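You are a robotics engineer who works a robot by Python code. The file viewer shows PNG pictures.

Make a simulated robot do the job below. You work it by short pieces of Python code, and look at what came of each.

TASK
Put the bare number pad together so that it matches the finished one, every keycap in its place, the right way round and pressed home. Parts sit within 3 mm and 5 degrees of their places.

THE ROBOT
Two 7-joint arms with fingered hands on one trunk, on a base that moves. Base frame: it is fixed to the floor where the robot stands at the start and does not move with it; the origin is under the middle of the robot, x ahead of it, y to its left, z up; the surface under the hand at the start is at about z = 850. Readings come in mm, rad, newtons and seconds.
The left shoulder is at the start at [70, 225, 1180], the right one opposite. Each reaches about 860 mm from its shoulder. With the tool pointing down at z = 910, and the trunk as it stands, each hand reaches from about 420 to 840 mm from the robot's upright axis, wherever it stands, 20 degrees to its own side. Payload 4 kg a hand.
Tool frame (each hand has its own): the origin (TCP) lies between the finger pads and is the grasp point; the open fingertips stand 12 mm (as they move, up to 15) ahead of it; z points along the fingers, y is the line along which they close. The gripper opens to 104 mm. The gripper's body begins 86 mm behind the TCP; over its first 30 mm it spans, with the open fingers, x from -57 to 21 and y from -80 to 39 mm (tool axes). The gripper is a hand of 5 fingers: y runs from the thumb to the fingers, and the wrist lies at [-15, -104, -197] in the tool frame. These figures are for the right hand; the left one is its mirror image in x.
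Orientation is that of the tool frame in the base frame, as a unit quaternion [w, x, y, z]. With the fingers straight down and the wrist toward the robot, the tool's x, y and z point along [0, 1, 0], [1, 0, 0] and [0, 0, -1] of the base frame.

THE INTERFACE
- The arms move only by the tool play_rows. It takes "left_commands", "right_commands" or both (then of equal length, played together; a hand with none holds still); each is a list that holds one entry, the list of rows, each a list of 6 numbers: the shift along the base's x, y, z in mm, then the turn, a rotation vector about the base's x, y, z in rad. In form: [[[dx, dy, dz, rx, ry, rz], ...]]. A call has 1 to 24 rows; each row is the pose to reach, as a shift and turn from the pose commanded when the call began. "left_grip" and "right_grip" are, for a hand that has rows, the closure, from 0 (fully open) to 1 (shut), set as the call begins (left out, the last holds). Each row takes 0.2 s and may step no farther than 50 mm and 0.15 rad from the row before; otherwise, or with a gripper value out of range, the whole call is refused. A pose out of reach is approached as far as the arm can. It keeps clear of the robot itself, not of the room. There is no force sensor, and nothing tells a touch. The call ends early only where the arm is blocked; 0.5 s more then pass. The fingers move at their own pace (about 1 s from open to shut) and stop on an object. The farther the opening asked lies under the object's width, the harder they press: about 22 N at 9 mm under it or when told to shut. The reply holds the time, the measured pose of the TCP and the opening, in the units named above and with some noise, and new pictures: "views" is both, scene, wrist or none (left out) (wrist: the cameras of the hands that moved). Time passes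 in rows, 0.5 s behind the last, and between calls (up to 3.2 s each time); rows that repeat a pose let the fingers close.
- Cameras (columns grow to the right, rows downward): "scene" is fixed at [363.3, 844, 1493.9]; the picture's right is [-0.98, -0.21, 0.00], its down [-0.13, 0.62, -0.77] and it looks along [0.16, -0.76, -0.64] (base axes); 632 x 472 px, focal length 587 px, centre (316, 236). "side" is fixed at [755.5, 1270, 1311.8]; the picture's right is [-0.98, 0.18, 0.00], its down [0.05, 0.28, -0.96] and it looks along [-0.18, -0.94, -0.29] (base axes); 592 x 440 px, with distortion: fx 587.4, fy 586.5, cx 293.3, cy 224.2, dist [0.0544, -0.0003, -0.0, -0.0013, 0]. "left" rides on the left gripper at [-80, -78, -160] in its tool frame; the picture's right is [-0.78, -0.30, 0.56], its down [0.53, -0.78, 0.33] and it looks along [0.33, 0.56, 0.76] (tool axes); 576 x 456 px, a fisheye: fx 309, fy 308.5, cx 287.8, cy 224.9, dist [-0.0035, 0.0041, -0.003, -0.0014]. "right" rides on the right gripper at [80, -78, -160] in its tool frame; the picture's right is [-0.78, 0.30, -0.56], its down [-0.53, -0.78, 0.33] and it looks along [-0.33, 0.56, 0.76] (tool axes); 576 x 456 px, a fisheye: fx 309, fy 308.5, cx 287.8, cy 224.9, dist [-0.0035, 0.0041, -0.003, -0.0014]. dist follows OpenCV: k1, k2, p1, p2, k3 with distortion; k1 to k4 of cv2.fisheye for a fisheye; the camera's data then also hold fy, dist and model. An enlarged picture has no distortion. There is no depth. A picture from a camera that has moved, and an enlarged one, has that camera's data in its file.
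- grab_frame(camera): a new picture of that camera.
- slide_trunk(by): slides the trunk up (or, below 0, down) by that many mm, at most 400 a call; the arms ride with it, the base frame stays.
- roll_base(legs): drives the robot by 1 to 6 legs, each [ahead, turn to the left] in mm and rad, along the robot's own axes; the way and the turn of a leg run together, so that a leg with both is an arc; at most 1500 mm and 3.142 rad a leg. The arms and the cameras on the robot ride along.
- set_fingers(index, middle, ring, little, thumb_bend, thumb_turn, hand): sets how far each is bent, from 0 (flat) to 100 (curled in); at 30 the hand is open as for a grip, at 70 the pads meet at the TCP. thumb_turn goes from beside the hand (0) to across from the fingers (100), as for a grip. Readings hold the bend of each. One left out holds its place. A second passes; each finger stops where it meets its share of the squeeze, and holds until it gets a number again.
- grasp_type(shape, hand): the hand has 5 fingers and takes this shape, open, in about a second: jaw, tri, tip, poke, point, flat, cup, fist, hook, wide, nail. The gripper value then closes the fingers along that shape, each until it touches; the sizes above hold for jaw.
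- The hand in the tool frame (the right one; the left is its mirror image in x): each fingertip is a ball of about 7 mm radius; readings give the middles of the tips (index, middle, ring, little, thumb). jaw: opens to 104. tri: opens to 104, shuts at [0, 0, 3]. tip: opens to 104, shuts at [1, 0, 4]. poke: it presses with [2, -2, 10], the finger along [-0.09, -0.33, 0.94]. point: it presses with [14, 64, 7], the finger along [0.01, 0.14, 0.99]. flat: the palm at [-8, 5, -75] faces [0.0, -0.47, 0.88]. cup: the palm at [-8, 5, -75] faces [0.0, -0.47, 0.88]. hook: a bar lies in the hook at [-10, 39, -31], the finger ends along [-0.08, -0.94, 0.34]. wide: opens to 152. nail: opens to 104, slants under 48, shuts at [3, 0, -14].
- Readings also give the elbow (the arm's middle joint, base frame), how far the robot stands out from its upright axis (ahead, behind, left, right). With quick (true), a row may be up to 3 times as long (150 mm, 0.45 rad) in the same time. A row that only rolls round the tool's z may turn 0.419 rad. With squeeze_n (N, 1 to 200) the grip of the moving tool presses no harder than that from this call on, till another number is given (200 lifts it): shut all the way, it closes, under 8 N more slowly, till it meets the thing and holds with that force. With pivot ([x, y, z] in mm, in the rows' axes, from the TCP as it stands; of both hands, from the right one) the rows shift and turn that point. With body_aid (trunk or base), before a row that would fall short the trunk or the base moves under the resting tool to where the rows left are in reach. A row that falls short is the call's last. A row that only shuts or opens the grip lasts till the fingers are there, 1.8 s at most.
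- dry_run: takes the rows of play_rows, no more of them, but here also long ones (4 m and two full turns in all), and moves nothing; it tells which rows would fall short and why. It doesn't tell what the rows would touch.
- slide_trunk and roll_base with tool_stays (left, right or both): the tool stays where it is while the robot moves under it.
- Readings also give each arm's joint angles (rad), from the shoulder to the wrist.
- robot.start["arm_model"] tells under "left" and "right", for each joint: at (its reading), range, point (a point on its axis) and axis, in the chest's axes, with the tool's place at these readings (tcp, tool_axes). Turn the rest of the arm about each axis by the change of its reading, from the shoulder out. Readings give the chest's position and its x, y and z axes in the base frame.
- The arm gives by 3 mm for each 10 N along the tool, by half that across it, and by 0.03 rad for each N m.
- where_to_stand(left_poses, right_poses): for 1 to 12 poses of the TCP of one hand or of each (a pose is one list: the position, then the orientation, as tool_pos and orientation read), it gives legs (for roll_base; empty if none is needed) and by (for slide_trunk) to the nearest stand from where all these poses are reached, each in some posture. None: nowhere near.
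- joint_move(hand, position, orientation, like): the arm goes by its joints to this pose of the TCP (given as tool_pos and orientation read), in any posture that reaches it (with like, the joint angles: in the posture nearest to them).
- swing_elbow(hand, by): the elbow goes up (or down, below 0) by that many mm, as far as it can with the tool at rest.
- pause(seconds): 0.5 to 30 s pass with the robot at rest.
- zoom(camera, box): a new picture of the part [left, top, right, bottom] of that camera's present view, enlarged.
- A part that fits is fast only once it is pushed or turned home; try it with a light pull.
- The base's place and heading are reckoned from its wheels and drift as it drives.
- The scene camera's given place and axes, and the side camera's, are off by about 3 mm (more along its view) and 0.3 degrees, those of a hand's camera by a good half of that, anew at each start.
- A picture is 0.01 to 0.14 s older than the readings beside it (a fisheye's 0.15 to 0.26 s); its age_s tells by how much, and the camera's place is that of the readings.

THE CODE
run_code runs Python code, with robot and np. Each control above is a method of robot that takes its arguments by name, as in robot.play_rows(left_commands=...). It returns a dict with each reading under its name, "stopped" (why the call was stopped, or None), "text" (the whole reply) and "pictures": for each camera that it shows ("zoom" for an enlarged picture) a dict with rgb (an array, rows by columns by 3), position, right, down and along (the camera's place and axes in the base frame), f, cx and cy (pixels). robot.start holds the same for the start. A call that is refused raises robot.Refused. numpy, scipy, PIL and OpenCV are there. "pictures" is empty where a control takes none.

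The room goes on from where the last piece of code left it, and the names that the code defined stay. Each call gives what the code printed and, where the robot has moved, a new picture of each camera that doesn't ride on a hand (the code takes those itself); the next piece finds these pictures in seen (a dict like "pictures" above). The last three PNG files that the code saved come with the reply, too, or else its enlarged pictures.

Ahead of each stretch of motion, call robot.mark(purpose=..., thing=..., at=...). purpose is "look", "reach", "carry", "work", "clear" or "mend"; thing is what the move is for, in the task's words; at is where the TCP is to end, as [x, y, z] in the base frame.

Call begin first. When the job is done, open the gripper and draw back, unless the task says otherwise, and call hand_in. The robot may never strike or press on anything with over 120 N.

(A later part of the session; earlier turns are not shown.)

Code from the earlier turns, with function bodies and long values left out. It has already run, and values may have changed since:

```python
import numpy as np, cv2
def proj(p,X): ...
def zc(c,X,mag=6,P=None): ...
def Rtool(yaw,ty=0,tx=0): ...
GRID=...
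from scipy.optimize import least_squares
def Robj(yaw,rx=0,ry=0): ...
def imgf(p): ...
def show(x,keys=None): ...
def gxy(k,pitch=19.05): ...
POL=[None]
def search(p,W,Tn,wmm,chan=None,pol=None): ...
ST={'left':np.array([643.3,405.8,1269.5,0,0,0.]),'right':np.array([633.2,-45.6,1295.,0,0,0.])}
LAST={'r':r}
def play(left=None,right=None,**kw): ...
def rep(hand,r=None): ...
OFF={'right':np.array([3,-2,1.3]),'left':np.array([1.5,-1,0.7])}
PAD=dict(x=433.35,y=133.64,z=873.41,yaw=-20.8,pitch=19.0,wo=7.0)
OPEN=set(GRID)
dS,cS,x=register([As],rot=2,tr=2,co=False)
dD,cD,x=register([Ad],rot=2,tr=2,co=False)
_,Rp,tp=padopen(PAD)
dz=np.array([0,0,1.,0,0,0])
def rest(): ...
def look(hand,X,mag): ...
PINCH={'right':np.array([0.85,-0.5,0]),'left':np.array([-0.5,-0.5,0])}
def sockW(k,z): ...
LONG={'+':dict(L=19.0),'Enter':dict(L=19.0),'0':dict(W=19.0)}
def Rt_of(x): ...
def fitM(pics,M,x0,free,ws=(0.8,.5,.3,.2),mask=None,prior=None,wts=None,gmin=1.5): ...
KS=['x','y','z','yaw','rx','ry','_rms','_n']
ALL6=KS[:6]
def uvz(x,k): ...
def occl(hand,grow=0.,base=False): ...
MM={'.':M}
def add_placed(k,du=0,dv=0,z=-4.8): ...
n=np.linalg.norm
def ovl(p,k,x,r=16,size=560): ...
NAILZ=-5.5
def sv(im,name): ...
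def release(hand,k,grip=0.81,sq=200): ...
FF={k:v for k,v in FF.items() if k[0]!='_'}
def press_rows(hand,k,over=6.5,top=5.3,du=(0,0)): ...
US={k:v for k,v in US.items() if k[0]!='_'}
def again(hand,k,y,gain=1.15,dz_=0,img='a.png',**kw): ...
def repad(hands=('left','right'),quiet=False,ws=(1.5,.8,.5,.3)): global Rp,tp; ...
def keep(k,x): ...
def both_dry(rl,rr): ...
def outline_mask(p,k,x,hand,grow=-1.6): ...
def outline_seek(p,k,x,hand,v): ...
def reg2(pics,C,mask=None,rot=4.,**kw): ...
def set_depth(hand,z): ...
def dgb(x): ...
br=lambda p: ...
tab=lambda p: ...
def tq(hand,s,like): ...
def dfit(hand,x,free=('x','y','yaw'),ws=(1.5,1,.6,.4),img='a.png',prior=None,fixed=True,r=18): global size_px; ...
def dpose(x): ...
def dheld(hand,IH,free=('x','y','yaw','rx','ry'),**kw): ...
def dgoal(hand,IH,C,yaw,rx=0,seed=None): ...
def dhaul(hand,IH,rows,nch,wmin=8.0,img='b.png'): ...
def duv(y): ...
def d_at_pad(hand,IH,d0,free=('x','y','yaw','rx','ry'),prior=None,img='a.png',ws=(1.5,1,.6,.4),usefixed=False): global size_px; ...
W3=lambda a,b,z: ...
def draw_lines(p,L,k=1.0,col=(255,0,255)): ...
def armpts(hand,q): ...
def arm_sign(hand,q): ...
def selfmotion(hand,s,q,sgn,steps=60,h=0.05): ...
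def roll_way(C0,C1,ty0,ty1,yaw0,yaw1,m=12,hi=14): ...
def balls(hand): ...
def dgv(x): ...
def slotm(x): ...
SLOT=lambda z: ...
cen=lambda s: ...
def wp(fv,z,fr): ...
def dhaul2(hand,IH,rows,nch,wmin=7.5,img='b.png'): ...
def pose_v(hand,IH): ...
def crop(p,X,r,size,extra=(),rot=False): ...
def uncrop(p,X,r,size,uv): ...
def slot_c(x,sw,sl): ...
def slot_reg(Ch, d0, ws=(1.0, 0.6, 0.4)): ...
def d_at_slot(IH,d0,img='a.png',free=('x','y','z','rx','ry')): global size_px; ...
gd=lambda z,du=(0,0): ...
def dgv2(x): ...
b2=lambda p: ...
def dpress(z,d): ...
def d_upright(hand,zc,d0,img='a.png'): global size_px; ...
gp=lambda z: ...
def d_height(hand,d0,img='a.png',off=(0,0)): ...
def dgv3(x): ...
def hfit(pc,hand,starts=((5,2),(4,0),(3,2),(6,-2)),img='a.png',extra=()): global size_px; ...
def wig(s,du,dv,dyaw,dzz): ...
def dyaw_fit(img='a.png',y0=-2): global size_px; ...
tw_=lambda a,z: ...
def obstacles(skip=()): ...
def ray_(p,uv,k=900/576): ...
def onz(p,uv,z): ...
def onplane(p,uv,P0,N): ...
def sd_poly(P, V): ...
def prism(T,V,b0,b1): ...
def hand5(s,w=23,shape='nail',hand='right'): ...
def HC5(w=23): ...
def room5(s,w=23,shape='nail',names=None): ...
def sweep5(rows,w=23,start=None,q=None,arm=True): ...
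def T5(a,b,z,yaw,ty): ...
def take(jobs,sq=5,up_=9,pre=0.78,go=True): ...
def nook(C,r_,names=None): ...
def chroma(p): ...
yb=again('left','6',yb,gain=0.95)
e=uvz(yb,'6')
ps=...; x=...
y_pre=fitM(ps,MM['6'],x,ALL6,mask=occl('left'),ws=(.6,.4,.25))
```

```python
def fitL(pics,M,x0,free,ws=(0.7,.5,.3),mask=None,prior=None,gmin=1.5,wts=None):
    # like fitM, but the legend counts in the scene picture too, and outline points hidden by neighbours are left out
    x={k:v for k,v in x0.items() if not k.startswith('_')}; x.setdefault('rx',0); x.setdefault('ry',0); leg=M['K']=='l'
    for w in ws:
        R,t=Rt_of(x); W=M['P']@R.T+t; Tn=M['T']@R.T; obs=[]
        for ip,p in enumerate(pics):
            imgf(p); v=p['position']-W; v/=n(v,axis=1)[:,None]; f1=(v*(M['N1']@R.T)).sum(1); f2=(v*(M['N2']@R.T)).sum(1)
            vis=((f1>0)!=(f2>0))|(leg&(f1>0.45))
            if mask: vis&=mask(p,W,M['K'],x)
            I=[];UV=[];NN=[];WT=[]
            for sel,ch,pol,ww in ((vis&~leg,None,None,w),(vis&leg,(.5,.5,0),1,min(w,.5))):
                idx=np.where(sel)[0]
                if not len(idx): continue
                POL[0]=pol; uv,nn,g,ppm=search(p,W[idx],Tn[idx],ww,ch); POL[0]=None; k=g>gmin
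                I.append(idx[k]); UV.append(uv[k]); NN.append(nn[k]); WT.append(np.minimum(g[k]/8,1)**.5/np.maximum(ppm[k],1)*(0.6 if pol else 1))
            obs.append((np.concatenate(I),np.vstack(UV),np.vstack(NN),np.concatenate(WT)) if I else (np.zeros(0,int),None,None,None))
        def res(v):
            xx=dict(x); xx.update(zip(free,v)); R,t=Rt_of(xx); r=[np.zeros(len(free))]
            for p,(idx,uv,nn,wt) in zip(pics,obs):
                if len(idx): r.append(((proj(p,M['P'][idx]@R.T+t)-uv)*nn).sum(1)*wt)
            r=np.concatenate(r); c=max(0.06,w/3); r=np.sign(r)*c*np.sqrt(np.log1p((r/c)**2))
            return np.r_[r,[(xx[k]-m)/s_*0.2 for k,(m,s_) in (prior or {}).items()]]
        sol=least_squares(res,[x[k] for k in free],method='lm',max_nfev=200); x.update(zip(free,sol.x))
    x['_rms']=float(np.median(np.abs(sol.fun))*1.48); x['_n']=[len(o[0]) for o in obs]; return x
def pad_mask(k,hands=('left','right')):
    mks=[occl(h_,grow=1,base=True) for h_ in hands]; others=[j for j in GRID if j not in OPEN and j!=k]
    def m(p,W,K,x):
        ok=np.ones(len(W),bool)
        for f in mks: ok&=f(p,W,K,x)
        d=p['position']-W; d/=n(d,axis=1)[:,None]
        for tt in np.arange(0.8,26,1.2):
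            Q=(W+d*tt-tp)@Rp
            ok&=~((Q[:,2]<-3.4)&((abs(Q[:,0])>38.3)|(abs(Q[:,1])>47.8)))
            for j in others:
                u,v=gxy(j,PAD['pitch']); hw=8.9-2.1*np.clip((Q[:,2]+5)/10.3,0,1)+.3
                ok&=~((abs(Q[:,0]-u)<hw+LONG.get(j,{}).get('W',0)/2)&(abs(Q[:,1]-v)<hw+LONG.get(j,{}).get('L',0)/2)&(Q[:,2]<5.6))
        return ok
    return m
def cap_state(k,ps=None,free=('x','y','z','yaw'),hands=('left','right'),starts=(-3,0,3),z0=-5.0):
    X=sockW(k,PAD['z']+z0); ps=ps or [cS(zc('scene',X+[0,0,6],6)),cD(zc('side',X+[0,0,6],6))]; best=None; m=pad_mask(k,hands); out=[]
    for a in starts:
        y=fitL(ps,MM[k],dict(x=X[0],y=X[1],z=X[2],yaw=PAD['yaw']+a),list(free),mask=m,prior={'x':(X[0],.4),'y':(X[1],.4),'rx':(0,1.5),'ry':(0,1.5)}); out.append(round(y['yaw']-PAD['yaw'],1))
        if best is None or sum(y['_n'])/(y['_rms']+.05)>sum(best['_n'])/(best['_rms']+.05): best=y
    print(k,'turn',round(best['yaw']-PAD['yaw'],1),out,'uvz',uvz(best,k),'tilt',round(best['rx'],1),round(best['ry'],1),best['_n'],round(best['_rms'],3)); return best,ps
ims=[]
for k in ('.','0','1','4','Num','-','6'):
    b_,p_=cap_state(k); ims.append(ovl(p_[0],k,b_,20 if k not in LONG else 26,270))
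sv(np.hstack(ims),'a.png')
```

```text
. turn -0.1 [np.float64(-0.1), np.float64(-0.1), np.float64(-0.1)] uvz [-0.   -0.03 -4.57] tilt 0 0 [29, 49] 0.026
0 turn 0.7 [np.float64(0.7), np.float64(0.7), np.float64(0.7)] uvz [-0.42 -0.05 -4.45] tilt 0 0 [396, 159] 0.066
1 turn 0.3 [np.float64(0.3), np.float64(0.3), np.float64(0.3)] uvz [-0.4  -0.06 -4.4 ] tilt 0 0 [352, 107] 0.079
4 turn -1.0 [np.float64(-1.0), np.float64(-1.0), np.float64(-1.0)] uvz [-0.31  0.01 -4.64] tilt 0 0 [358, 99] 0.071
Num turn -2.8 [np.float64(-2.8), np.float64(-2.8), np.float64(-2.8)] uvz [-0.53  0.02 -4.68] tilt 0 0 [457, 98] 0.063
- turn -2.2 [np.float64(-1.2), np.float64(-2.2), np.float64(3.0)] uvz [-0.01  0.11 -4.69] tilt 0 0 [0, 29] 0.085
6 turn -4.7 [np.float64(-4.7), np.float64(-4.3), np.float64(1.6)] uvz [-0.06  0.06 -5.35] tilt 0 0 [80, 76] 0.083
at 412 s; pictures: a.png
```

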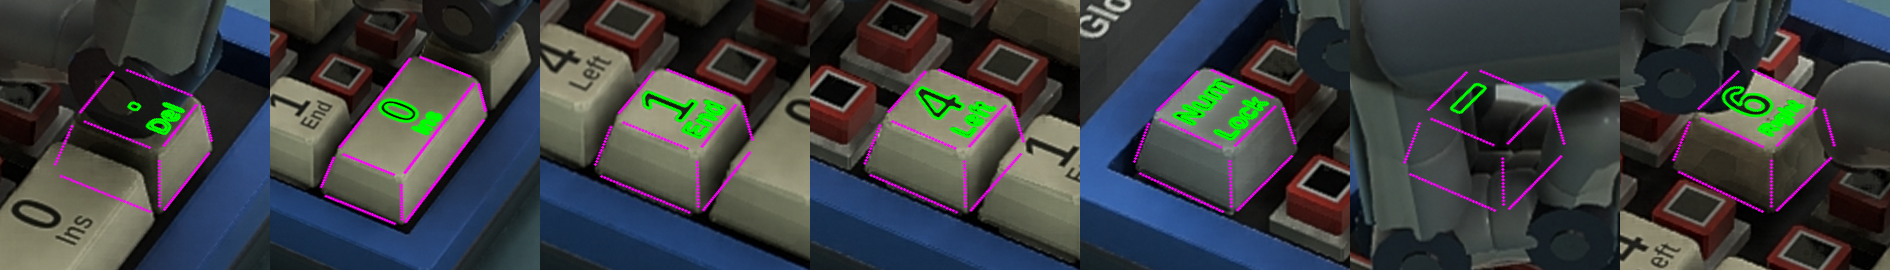

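```python
def do_press(hand,k,twist=0.,over=6.5,**kw):
    g,up_,pr=press_rows(hand,k,over=over,**kw); robot.mark(purpose='work',thing='keycap '+k,at=[float(v) for v in g[:3]])
    if abs(twist)>1.2:
        pv=np.array([3.0*(1 if hand=='right' else -1),-0.7,NAILZ]); c=g[:3]+Rtool(*g[3:])@pv
        at=lambda a,z:np.r_[c-Rtool(g[3]+a,*g[4:])@pv+[0,0,z],g[3]+a,g[4:]]
        pr=pr[:3]+[at(0,-1.5),at(0,-2.6),at(twist*.5,-3.2),at(twist,-4),at(twist,-over),at(twist,-over)]
    if up_ is not None: play(**{hand:up_},squeeze_n=200)
    play(**{hand:pr,hand+'_grip':0.97},squeeze_n=200); rep(hand); add_placed(k)
def under(hand,k,img='a.png',d0=None,free=('x','y','z','yaw')):
    X=sockW(k,PAD['z']); mk=occl(hand); Ch=look(hand,X,6 if k not in LONG else 5.5); Ph=look(hand,(X+tp)/2-[0,0,4],2.2); Pm=look(hand,X-[0,0,3],3.6)
    e=np.array(LAST['r'][hand+'_tool_pos'])-ST[hand][:3]; d0=LAST['d'].copy() if d0 is None else d0; d0[2]=e[2]-0.5
    d,cR,cnt,rms,obs=reg2([Ph,Pm],X,mask=mk,d0=d0); print('reg',d.round(2),cnt,round(rms,3)); ps=[cR(Ch),cS(zc('scene',X,6)),cD(zc('side',X,6))]
    b_,_=cap_state(k,ps,free=free,starts=(-4,-1.5,1.5,4)); sv(np.hstack([ovl(p,k,b_,22 if k not in LONG else 28,520) for p in ps]),img); return b_
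do_press('left','6',twist=4.4); rest(); b_=under('left','6')
```

```text
t 415.5 left cmd [433.5 124.3 864.5 -13.1   0.   -0. ] err [-0.7 -0.4  4.7] rot [-0.22 -0.46 -0.09] w 4.5 tips [-3.4, 7.7, -14.5] [-3.3, -9.4, -16.3] chest z 1382.2 q [-0.471, 0.539, -0.656, 2.166, -0.333, -0.942, 0.737]
reg [-1.13 -0.86  4.31 -0.55 -5.33 -5.74] {'s': 154, 'f': 426, 'l': 210} 0.095
6 turn -4.3 [np.float64(-4.3), np.float64(-4.3), np.float64(-4.3), np.float64(-4.3)] uvz [ 0.24 -0.24 -4.52] tilt 0 0 [49, 36, 12] 0.058
at 416 s; pictures: scene, side, a.png
```

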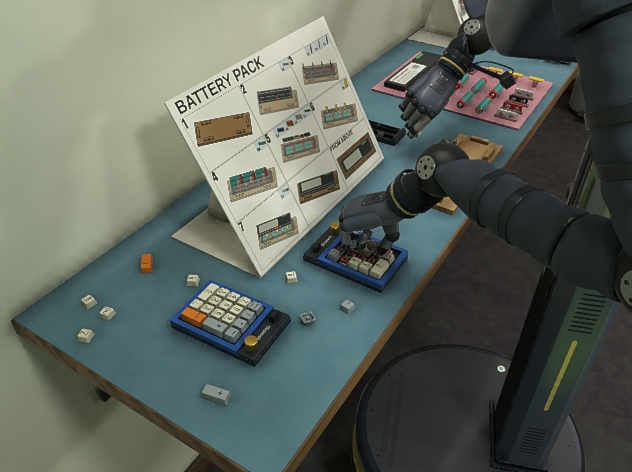

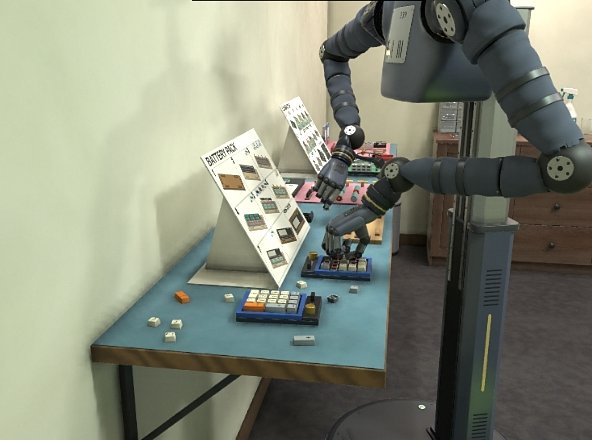

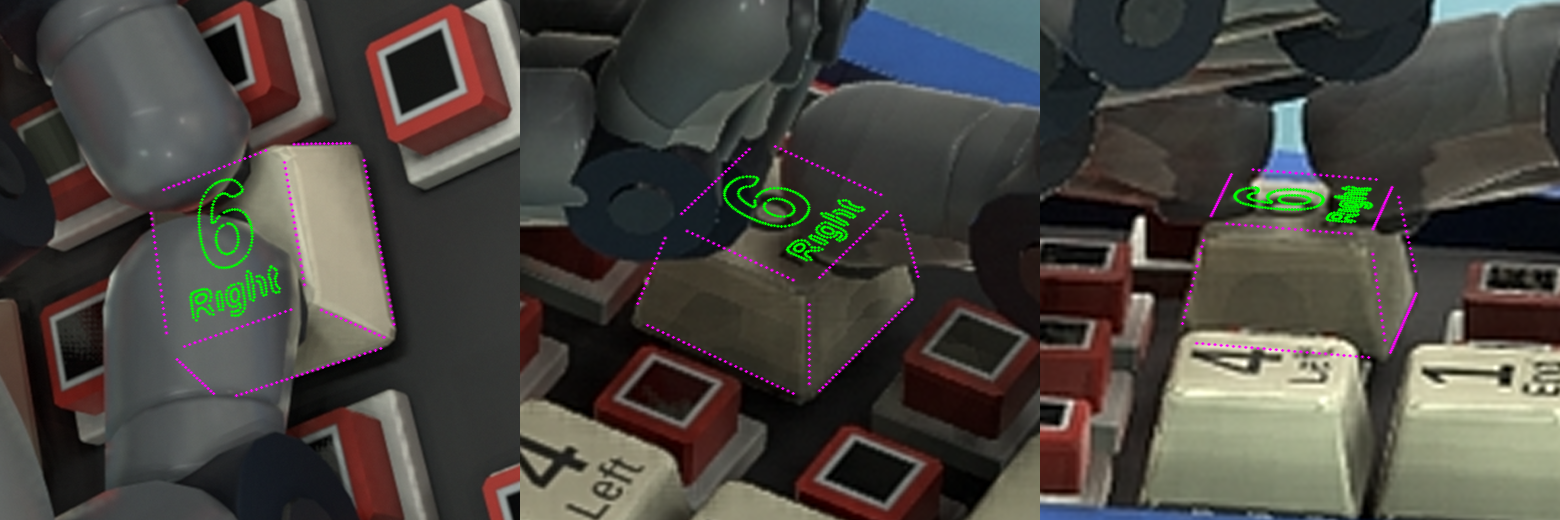

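```python
def twist_rows(hand,angles,zs):
    s=ST[hand].copy(); pv=np.array([3.0*(1 if hand=='right' else -1),-0.7,NAILZ]); c=s[:3]+Rtool(*s[3:])@pv
    return [np.r_[c-Rtool(s[3]+a,*s[4:])@pv+[0,0,z],s[3]+a,s[4:]] for a,z in zip(angles,zs)]
robot.mark(purpose='mend',thing='keycap 6',at=[float(v) for v in ST['left'][:3]])
play(left=twist_rows('left',[1,3.5,6,8],[2,2.5,2.5,2.5])); rest(); rep('left'); b_=under('left','6')
```

```text
t 417.8 left cmd [433.1 124.5 867.   -5.1   0.   -0. ] err [ 0.4 -2.4  2.6] rot [-0.01 -0.16  0.04] w 7.4 tips [-4.5, 10.0, -14.2] [-3.5, -10.0, -16.3] chest z 1382.4 q [-0.518, 0.445, -0.623, 2.162, -0.44, -1.002, 0.808]
reg [-0.85 -0.99  3.23  0.1  -3.09 -4.59] {'s': 176, 'f': 465, 'l': 209} 0.093
6 turn -4.1 [np.float64(-4.1), np.float64(-4.1), np.float64(-4.1), np.float64(-4.1)] uvz [ 0.29 -0.11 -4.6 ] tilt 0 0 [57, 51, 33] 0.044
at 418 s; pictures: scene, side, a.png
```

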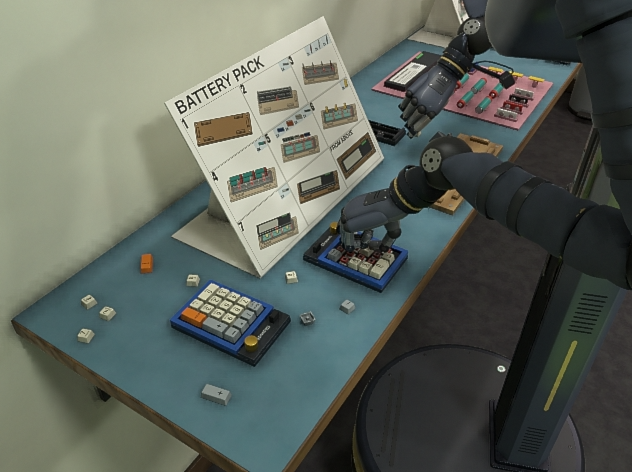

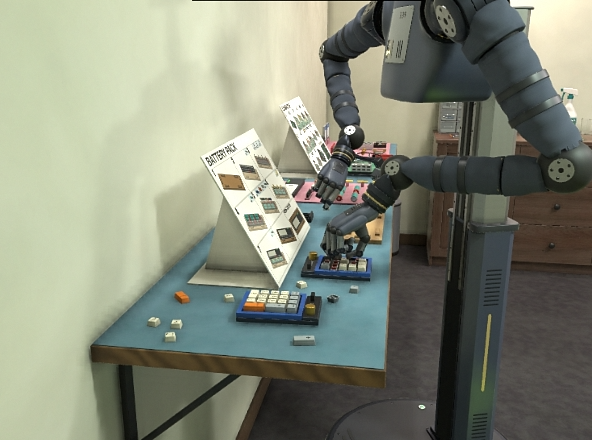

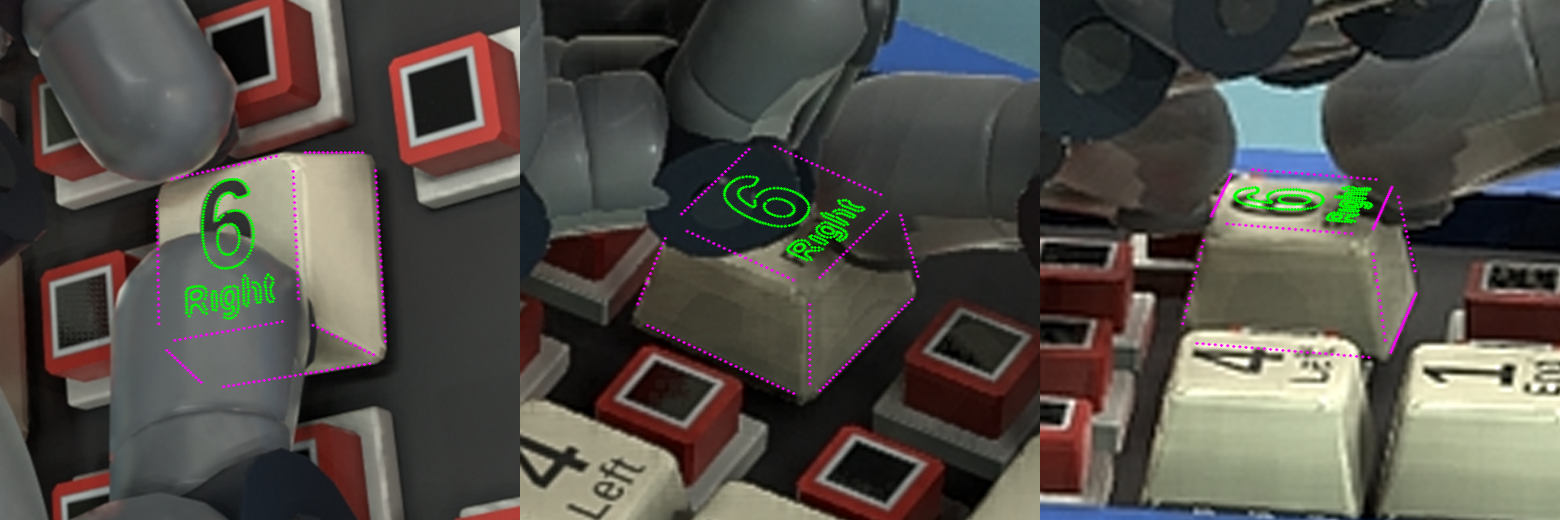

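```python
def square_rows(hand,k,yaw,d,zn=1.0):
    sx=1 if hand=='right' else -1; R=Rtool(yaw); return np.r_[sockW(k,PAD['z']+zn)-R@[PINCH[hand][0],-1.2,NAILZ]+OFF[hand]-d,yaw,0,0]
d=np.array([-2.1,-0.2,0.3]); g=square_rows('left','6',PAD['yaw']+2.0,d); s=ST['left'].copy(); print((g-s).round(1))
play(left=[s+3*dz,np.r_[(s[:2]+g[:2])/2,s[2]+5,(s[3]+g[3])/2,0,0]],squeeze_n=200)
play(left=[np.r_[g[:2],s[2]+5,g[3:]],np.r_[g[:2],s[2]+4,g[3:]],g+1.5*dz,g],left_grip=0.8); play(left=[g],left_grip=1.0,squeeze_n=7); rest(); rep('left'); b_=under('left','6',d0=np.r_[d,0,-2,-4])
```

```text
[  0.9  -0.3  -0.3 -13.1  -0.    0. ]
t 421.8 left cmd [434.1 124.2 866.6 -18.2   0.    0. ] err [-1.1 -1.4  1.8] rot [0.03 0.16 0.26] w 10.0 tips [-3.0, 11.9, -13.2] [-3.0, -13.4, -15.0] chest z 1382.4 q [-0.445, 0.579, -0.672, 2.166, -0.269, -0.92, 0.672]
reg [-1.54 -0.66  0.89  4.76  0.28  0.81] {'s': 173, 'f': 427, 'l': 283} 0.092
6 turn -3.8 [np.float64(-3.8), np.float64(-3.8), np.float64(-3.8), np.float64(-3.8)] uvz [ 0.19 -0.25 -4.36] tilt 0 0 [136, 38, 24] 0.07
at 422 s; pictures: scene, side, a.png
```

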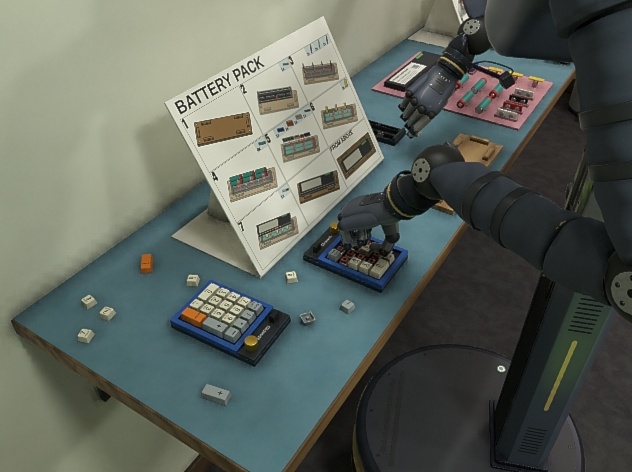

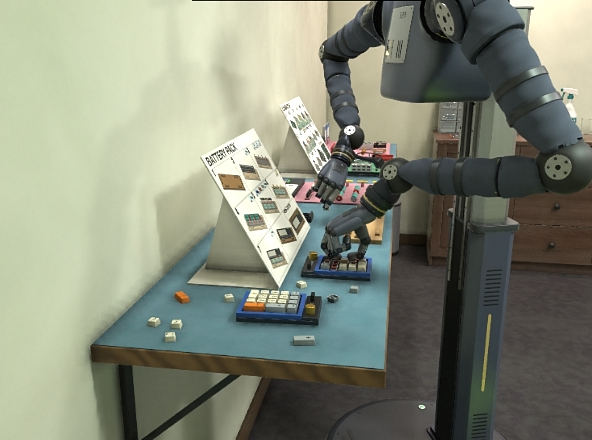

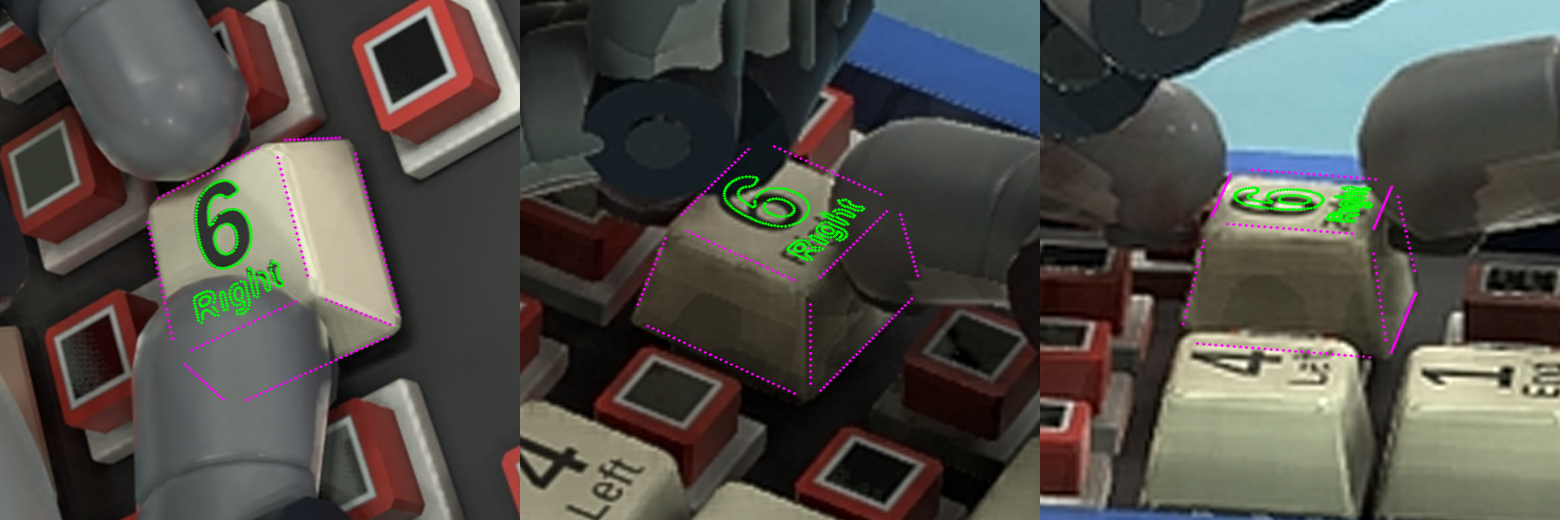

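```python
play(left=twist_rows('left',[0,1.5,3.5,5],[0,-0.2,-0.3,-0.3]),left_grip=1.0,squeeze_n=10); rest(); rep('left'); b_=under('left','6',d0=np.r_[-1.5,-0.7,0.5,3,0,0])
```

```text
t 423.3 left cmd [433.8 124.3 866.3 -13.2   0.    0. ] err [-0.9 -1.3  2.2] rot [ 0.02  0.16 -0.16] w 10.0 tips [-4.2, 12.5, -13.1] [-2.1, -14.5, -15.0] chest z 1382.4 q [-0.475, 0.531, -0.648, 2.164, -0.323, -0.946, 0.716]
reg [ -1.39  -0.46   1.22   2.91   0.87 -10.1 ] {'s': 181, 'f': 443, 'l': 225} 0.1
6 turn -3.2 [np.float64(-3.2), np.float64(-3.2), np.float64(-3.3), np.float64(-3.2)] uvz [ 0.24 -0.25 -4.28] tilt 0 0 [166, 35, 27] 0.058
at 423 s; pictures: scene, side, a.png
```

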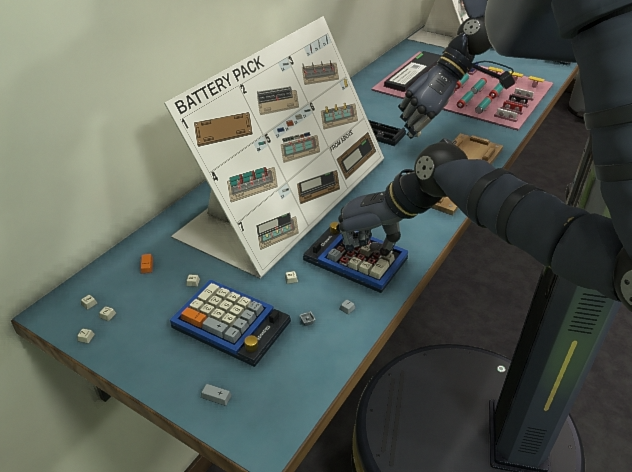

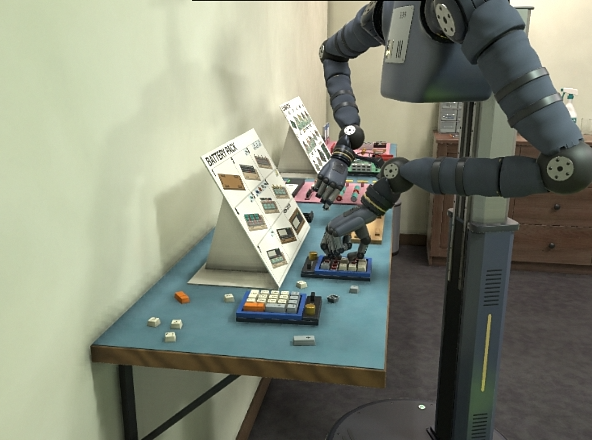

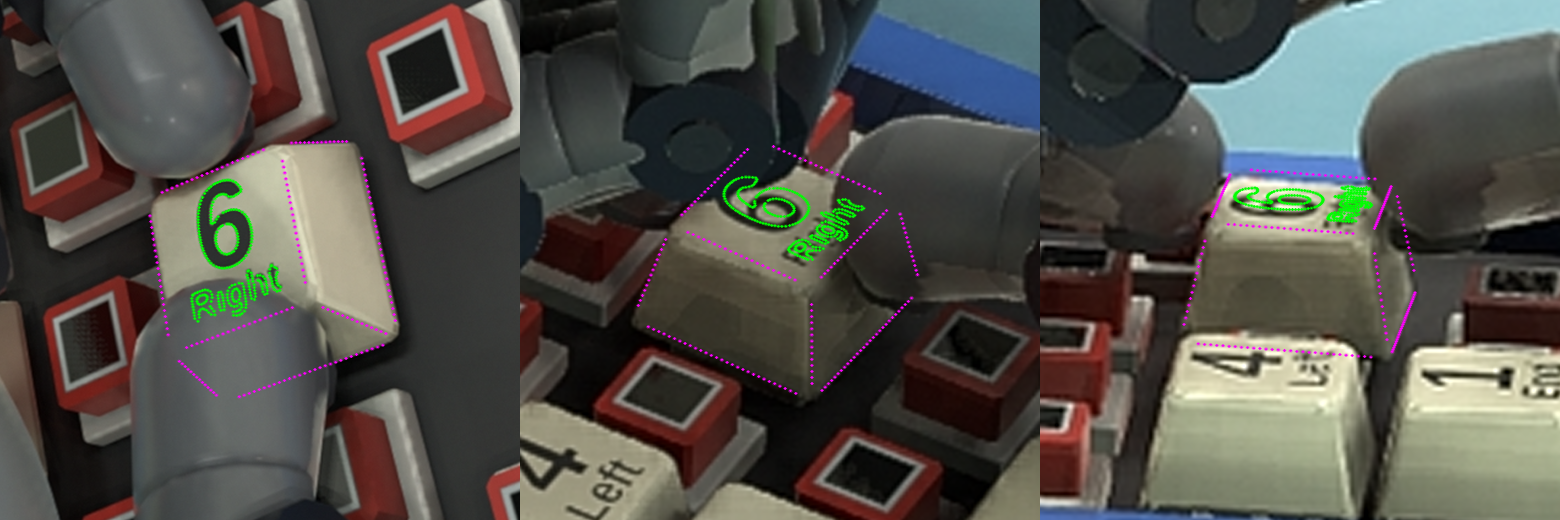

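```python
repad(); b_=under('left','6',d0=np.r_[-1.5,-0.7,0.5,3,0,0],free=ALL6)
```

```text
pad moved [-0.01  0.01 -0.02] {'s': 121, 'f': 624, 'l': 526} 0.068
reg [ -1.4   -0.44   1.22   2.93   0.86 -10.34] {'s': 181, 'f': 443, 'l': 225} 0.101
6 turn -3.5 [np.float64(-3.7), np.float64(-3.5), np.float64(-3.6), np.float64(-3.7)] uvz [ 0.38 -0.24 -4.19] tilt 0.4 -0.7 [166, 34, 27] 0.049
at 423 s; pictures: a.png
```

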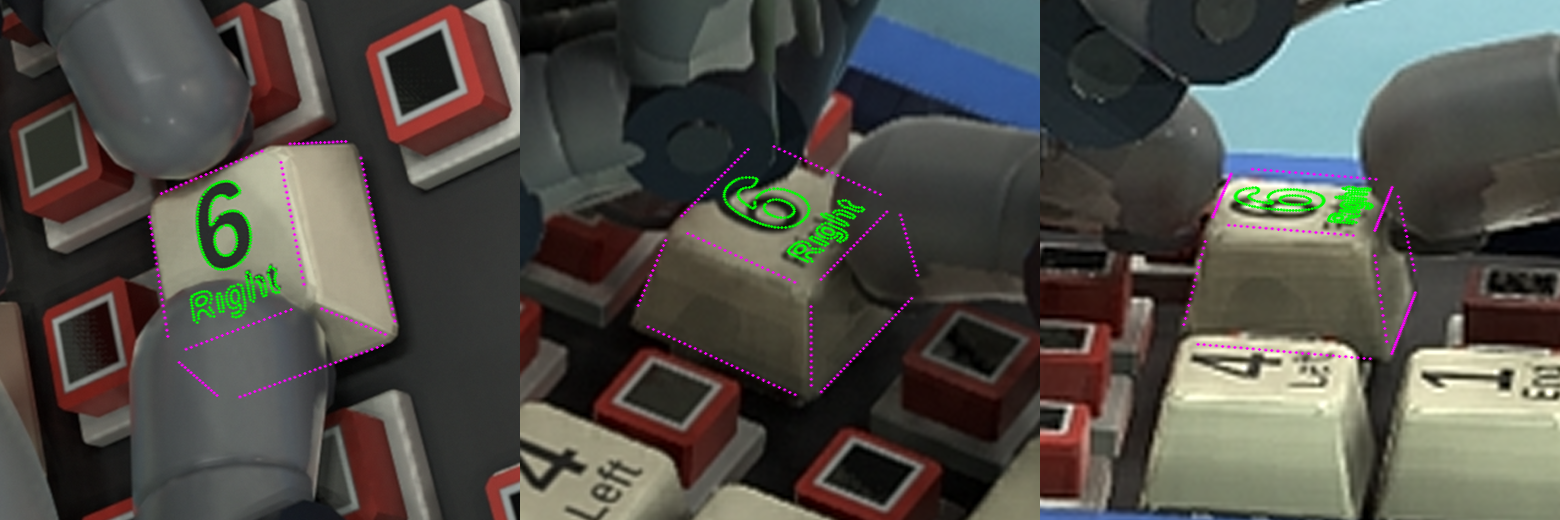

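```python
play(left=twist_rows('left',[0,2,4.5,7],[0,-0.2,-0.4,-0.4]),left_grip=1.0,squeeze_n=16); rest(); rep('left'); repad(); b_=under('left','6',d0=np.r_[-1.5,-0.7,0.5,3,0,-5])
```

```text
t 424.9 left cmd [433.5 124.4 865.9  -6.2   0.    0. ] err [-1.1 -1.3  3.4] rot [-0.33 -0.14 -0.57] w 9.8 tips [-3.2, 11.6, -13.0] [-0.2, -13.6, -15.5] chest z 1381.6 q [-0.513, 0.463, -0.627, 2.161, -0.414, -0.983, 0.792]
pad moved [0.01 0.03 0.05] {'s': 122, 'f': 642, 'l': 479} 0.061
reg [ -1.76  -1.81   2.37  -2.83   0.05 -14.23] {'s': 198, 'f': 459, 'l': 192} 0.093
6 turn -1.4 [np.float64(-1.4), np.float64(-1.2), np.float64(-1.4), np.float64(-1.3)] uvz [ 0.27 -0.24 -4.17] tilt 0 0 [157, 37, 14] 0.06
at 425 s; pictures: scene, side, a.png
```

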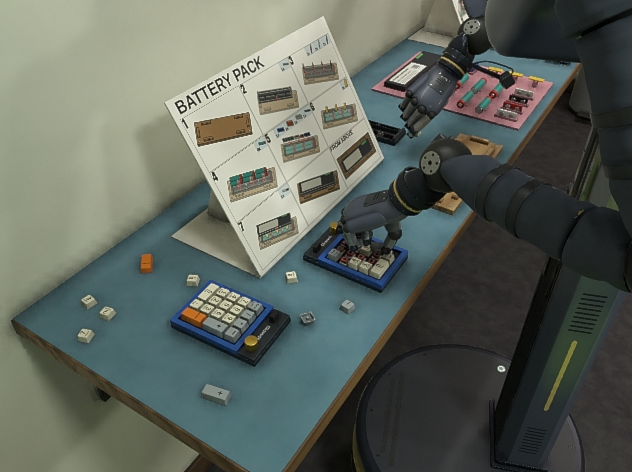

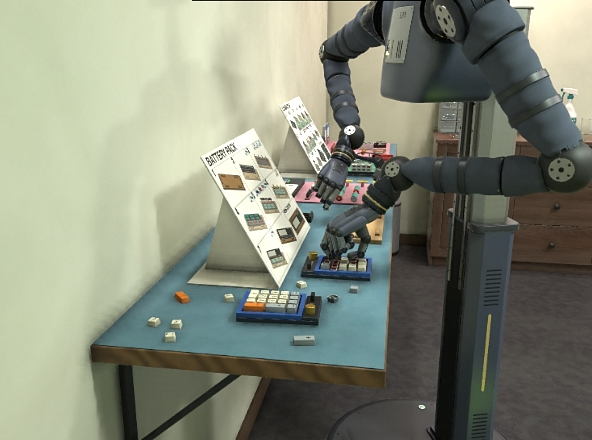

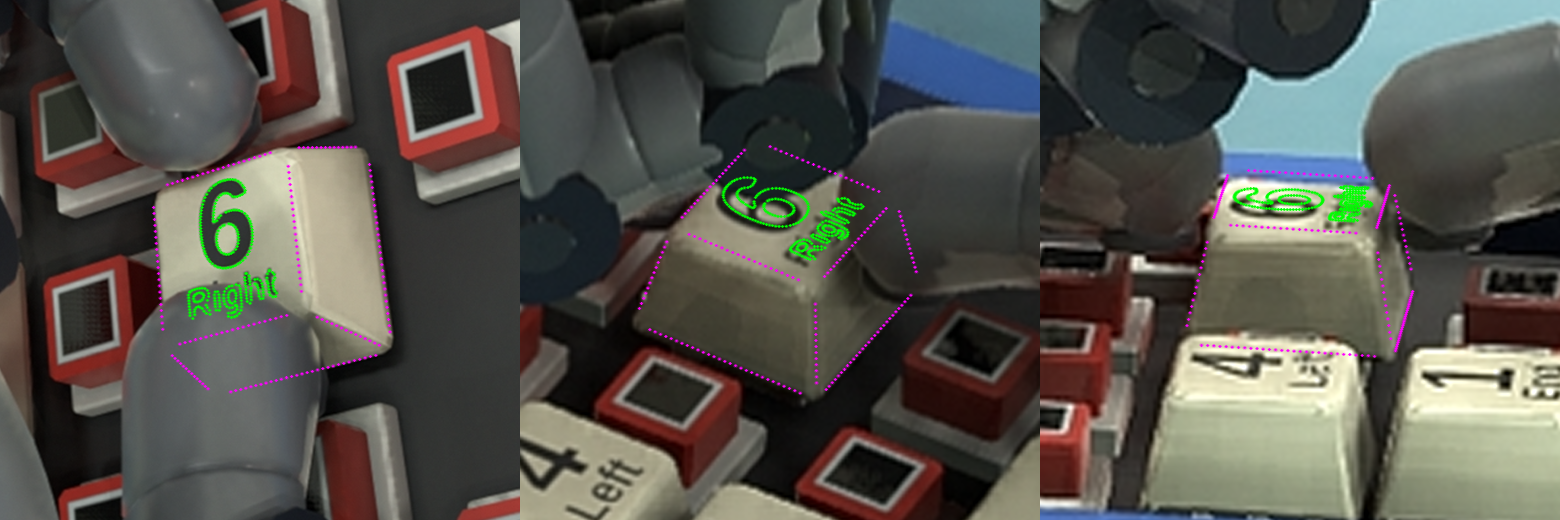

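```python
s=ST['left'].copy(); robot.mark(purpose='clear',thing='keycap 6',at=[float(v) for v in (s+12*dz)[:3]])
play(left=[s+0.8*dz,s+1.5*dz,s+6*dz,s+12*dz],left_grip=0.76,squeeze_n=200); rest(); rep('left')
b_=under('left','6',d0=np.r_[-1.5,-0.7,0.5,0,0,-5],free=ALL6); keep('6',b_)
Xa=sockW('1',PAD['z']); Xf=np.array([FF['x'],FF['y'],0])+Robj(FF['yaw'])@[28.5,0,PAD['z']]
sv(np.vstack([crop(cD(zc('side',sockW('4',PAD['z']),6)),sockW('4',PAD['z']),55,1500)[550:1050],crop(cD(zc('side',Xf,6)),Xf,55,1500)[550:1050]]),'b.png')
```

```text
t 427.4 left cmd [433.5 124.4 877.9  -6.2   0.    0. ] err [-2.1 -1.2  2.1] rot [-0.09 -0.08 -0.09] w 25.9 tips [-2.1, 20.2, -14.3] [-2.8, -21.3, -15.0] chest z 1380.8 q [-0.52, 0.463, -0.623, 2.199, -0.414, -1.018, 0.78]
reg [-2.25 -0.59  0.93 -2.16  1.01 -7.36] {'s': 242, 'f': 457, 'l': 307} 0.098
6 turn -4.6 [np.float64(-4.7), np.float64(-4.7), np.float64(-4.6), np.float64(-4.6)] uvz [-0.04  0.04 -4.77] tilt -0.7 -0.6 [278, 278, 100] 0.058
at 427 s; pictures: scene, side, a.png, b.png
```

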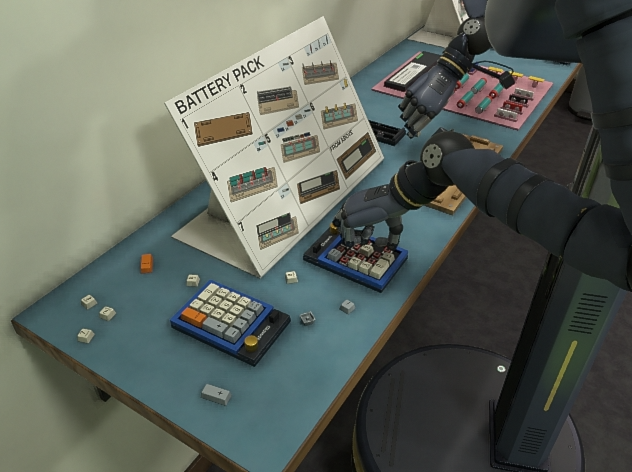

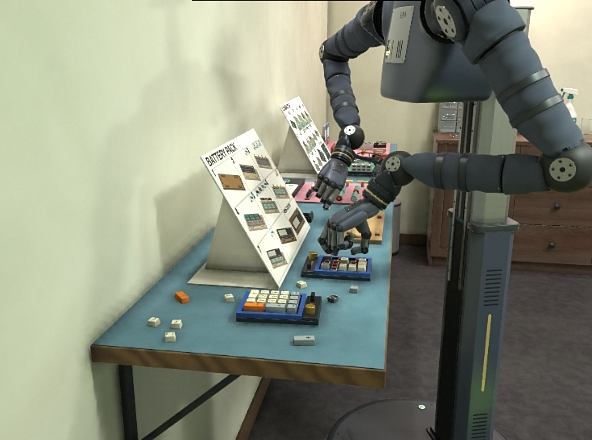

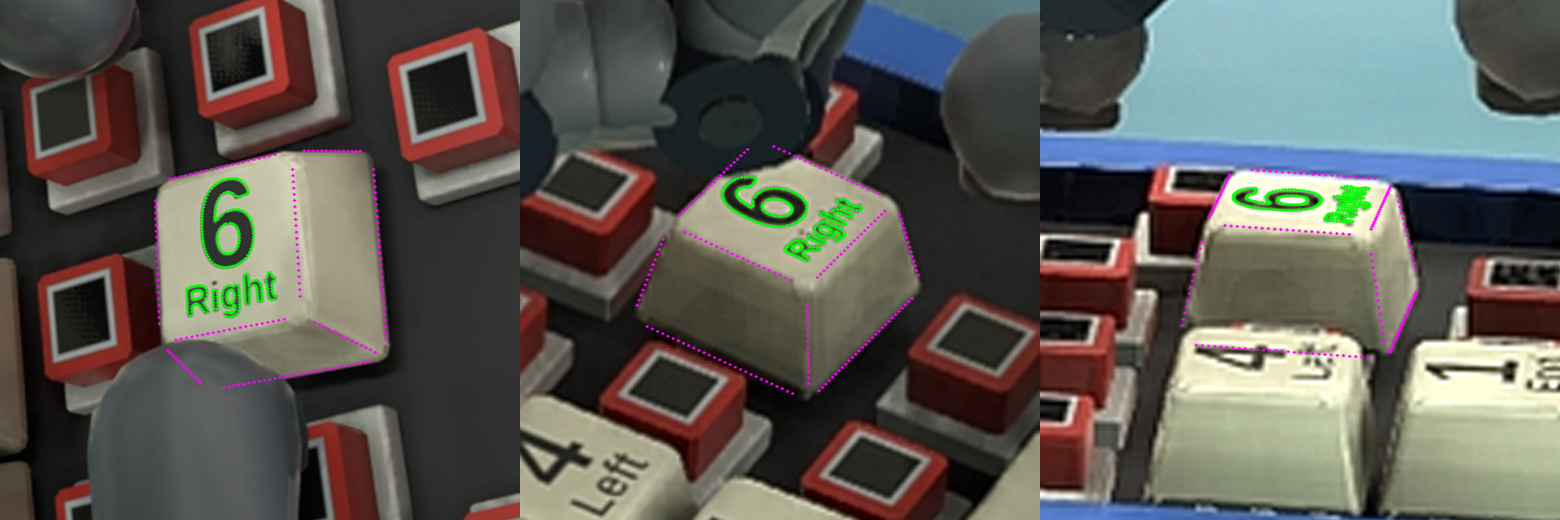

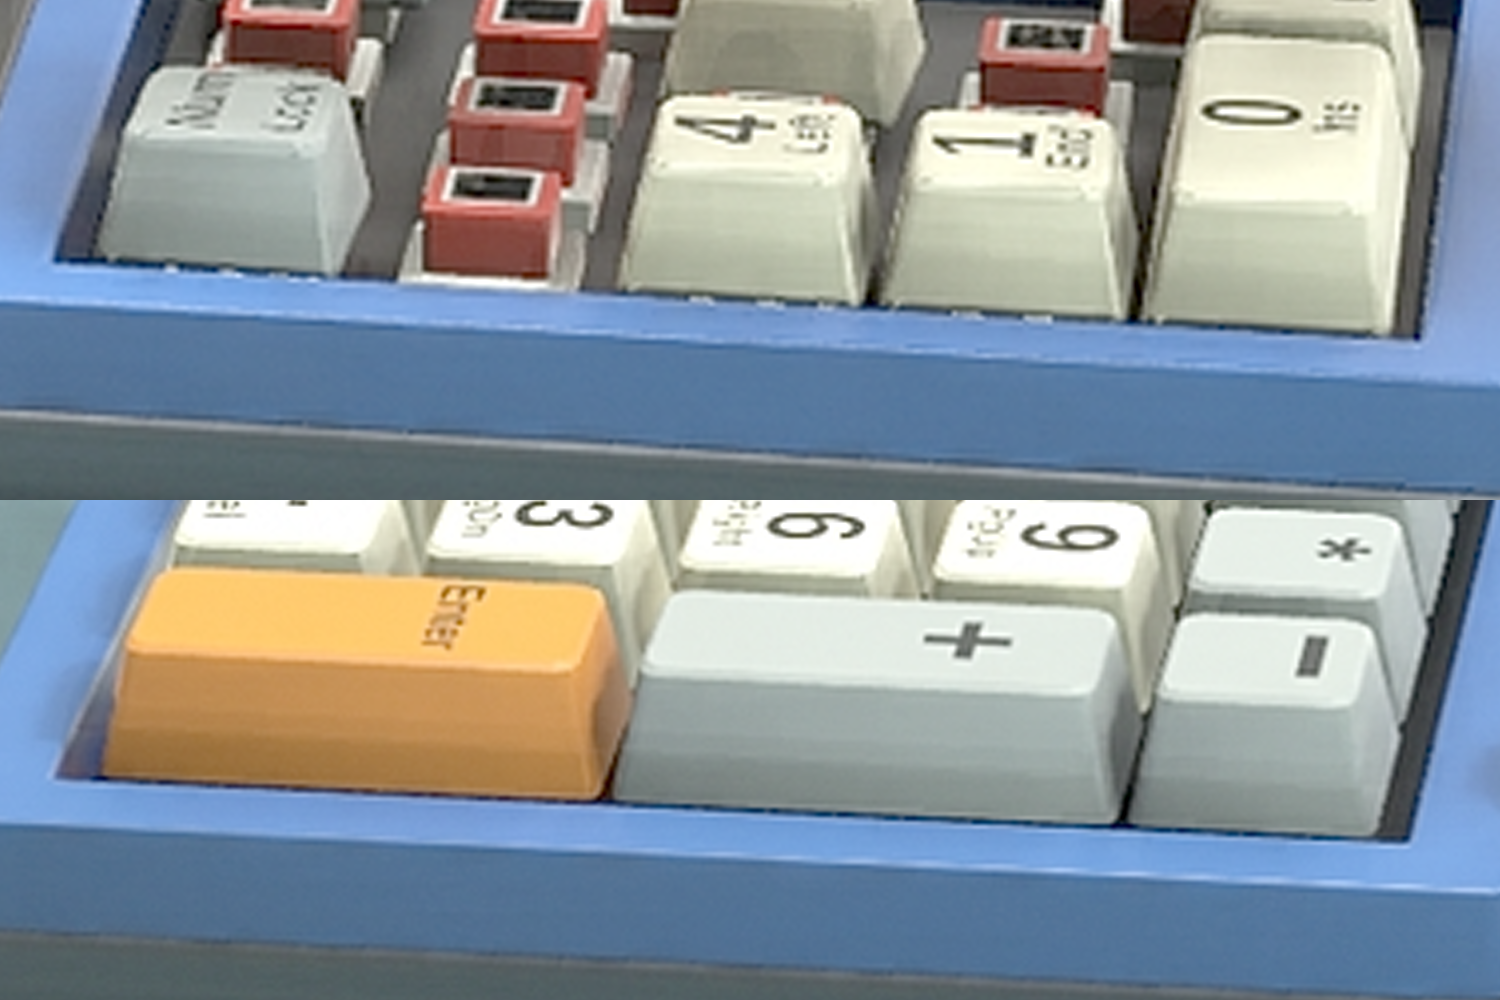

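```python
Xs=np.array([US['x'],US['y'],858.]); print({k:round(float(v),1) for k,v in US.items() if not k.startswith('_')})
A=cS(zc('scene',Xs,6)); B=look('left',Xs,6); Cs=look('left',sockW('+',PAD['z']),6); Cs=dict(Cs,position=Cs['position']+np.array([-2.25,-0.59,0.93]))
def rectify(p,c,yaw,z,r=11,size=640):
    g=np.linspace(-r,r,size); U,V=np.meshgrid(g,-g); W=np.array([c[0],c[1],z])+np.stack([U.ravel(),V.ravel(),0*U.ravel()],1)@Robj(yaw).T; q=proj(p,W).astype(np.float32)
    o=cv2.remap(br(p)['rgb'],q[:,0].reshape(size,size),q[:,1].reshape(size,size),cv2.INTER_CUBIC)
    for t in range(-r+1,r):
        x=int((t+r)/(2*r)*(size-1)); cv2.line(o,(x,0),(x,8 if t%5 else 20),(255,255,0),1); cv2.line(o,(0,x),(8 if t%5 else 20,x),(255,255,0),1)
    return o
sv(np.hstack([rectify(A,Xs,US['yaw'],860),rectify(B,Xs,US['yaw'],860),rectify(Cs,sockW('+',0),PAD['yaw'],PAD['z'])]),'a.png')
```

```text
{'x': 495.1, 'y': 276.6, 'z': 850.9, 'yaw': 36.0}
at 427 s; pictures: a.png
```

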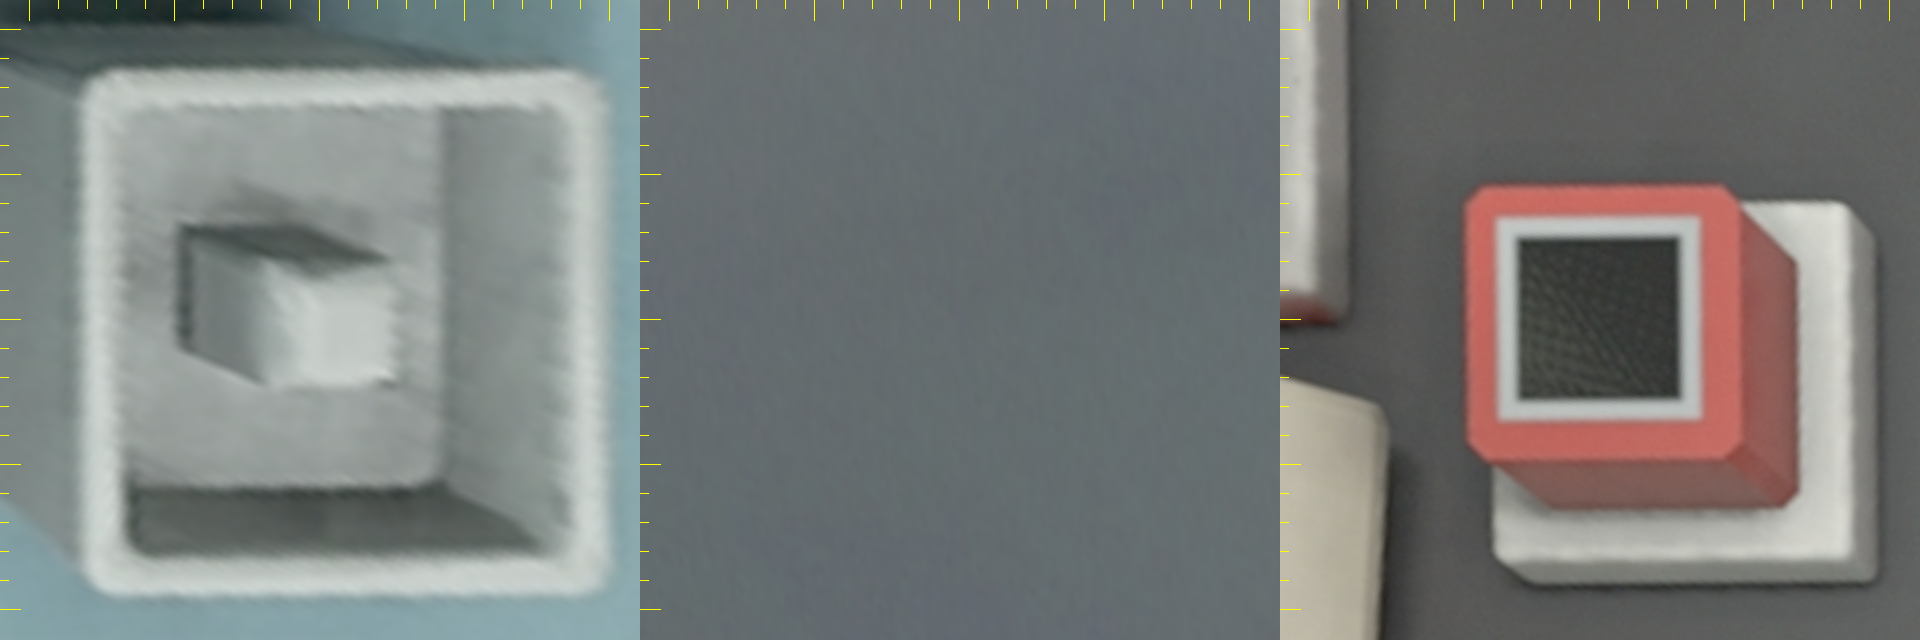

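```python
g=square_rows('left','6',PAD['yaw']+12,np.array([-2.0,-0.6,0.6]),zn=0.9); s=ST['left'].copy(); print((g-s).round(1))
robot.mark(purpose='mend',thing='keycap 6',at=[float(v) for v in g[:3]])
play(left=[g+6*dz,g+2*dz,g],left_grip=0.8); play(left=[g],left_grip=1.0,squeeze_n=22)
play(left=twist_rows('left',[3,6,9,12],[0,-0.2,-0.4,-0.4])); rest(); rep('left'); repad(); b_=under('left','6',d0=np.r_[-1.5,-0.7,0.5,0,0,-10])
```

```text
[  0.    0.5 -11.7  -2.    0.    0. ]
t 431.4 left cmd [432.9 125.1 865.8   3.8   0.    0. ] err [-0.7 -2.4  2.7] rot [-0.25  0.07 -0.71] w 11.4 tips [-2.3, 13.6, -12.9] [1.0, -14.7, -15.3] chest z 1382.1 q [-0.552, 0.354, -0.595, 2.147, -0.529, -1.045, 0.883]
pad moved [-0.04 -0.01 -0.06] {'s': 102, 'f': 640, 'l': 502} 0.069
reg [ -1.28  -1.53   2.09  -3.72   4.01 -18.17] {'s': 196, 'f': 442, 'l': 212} 0.09
6 turn -0.2 [np.float64(-0.3), np.float64(0.6), np.float64(-0.2), np.float64(-0.3)] uvz [ 0.31 -0.1  -4.22] tilt 0 0 [199, 35, 14] 0.064
at 431 s; pictures: scene, side, a.png
```

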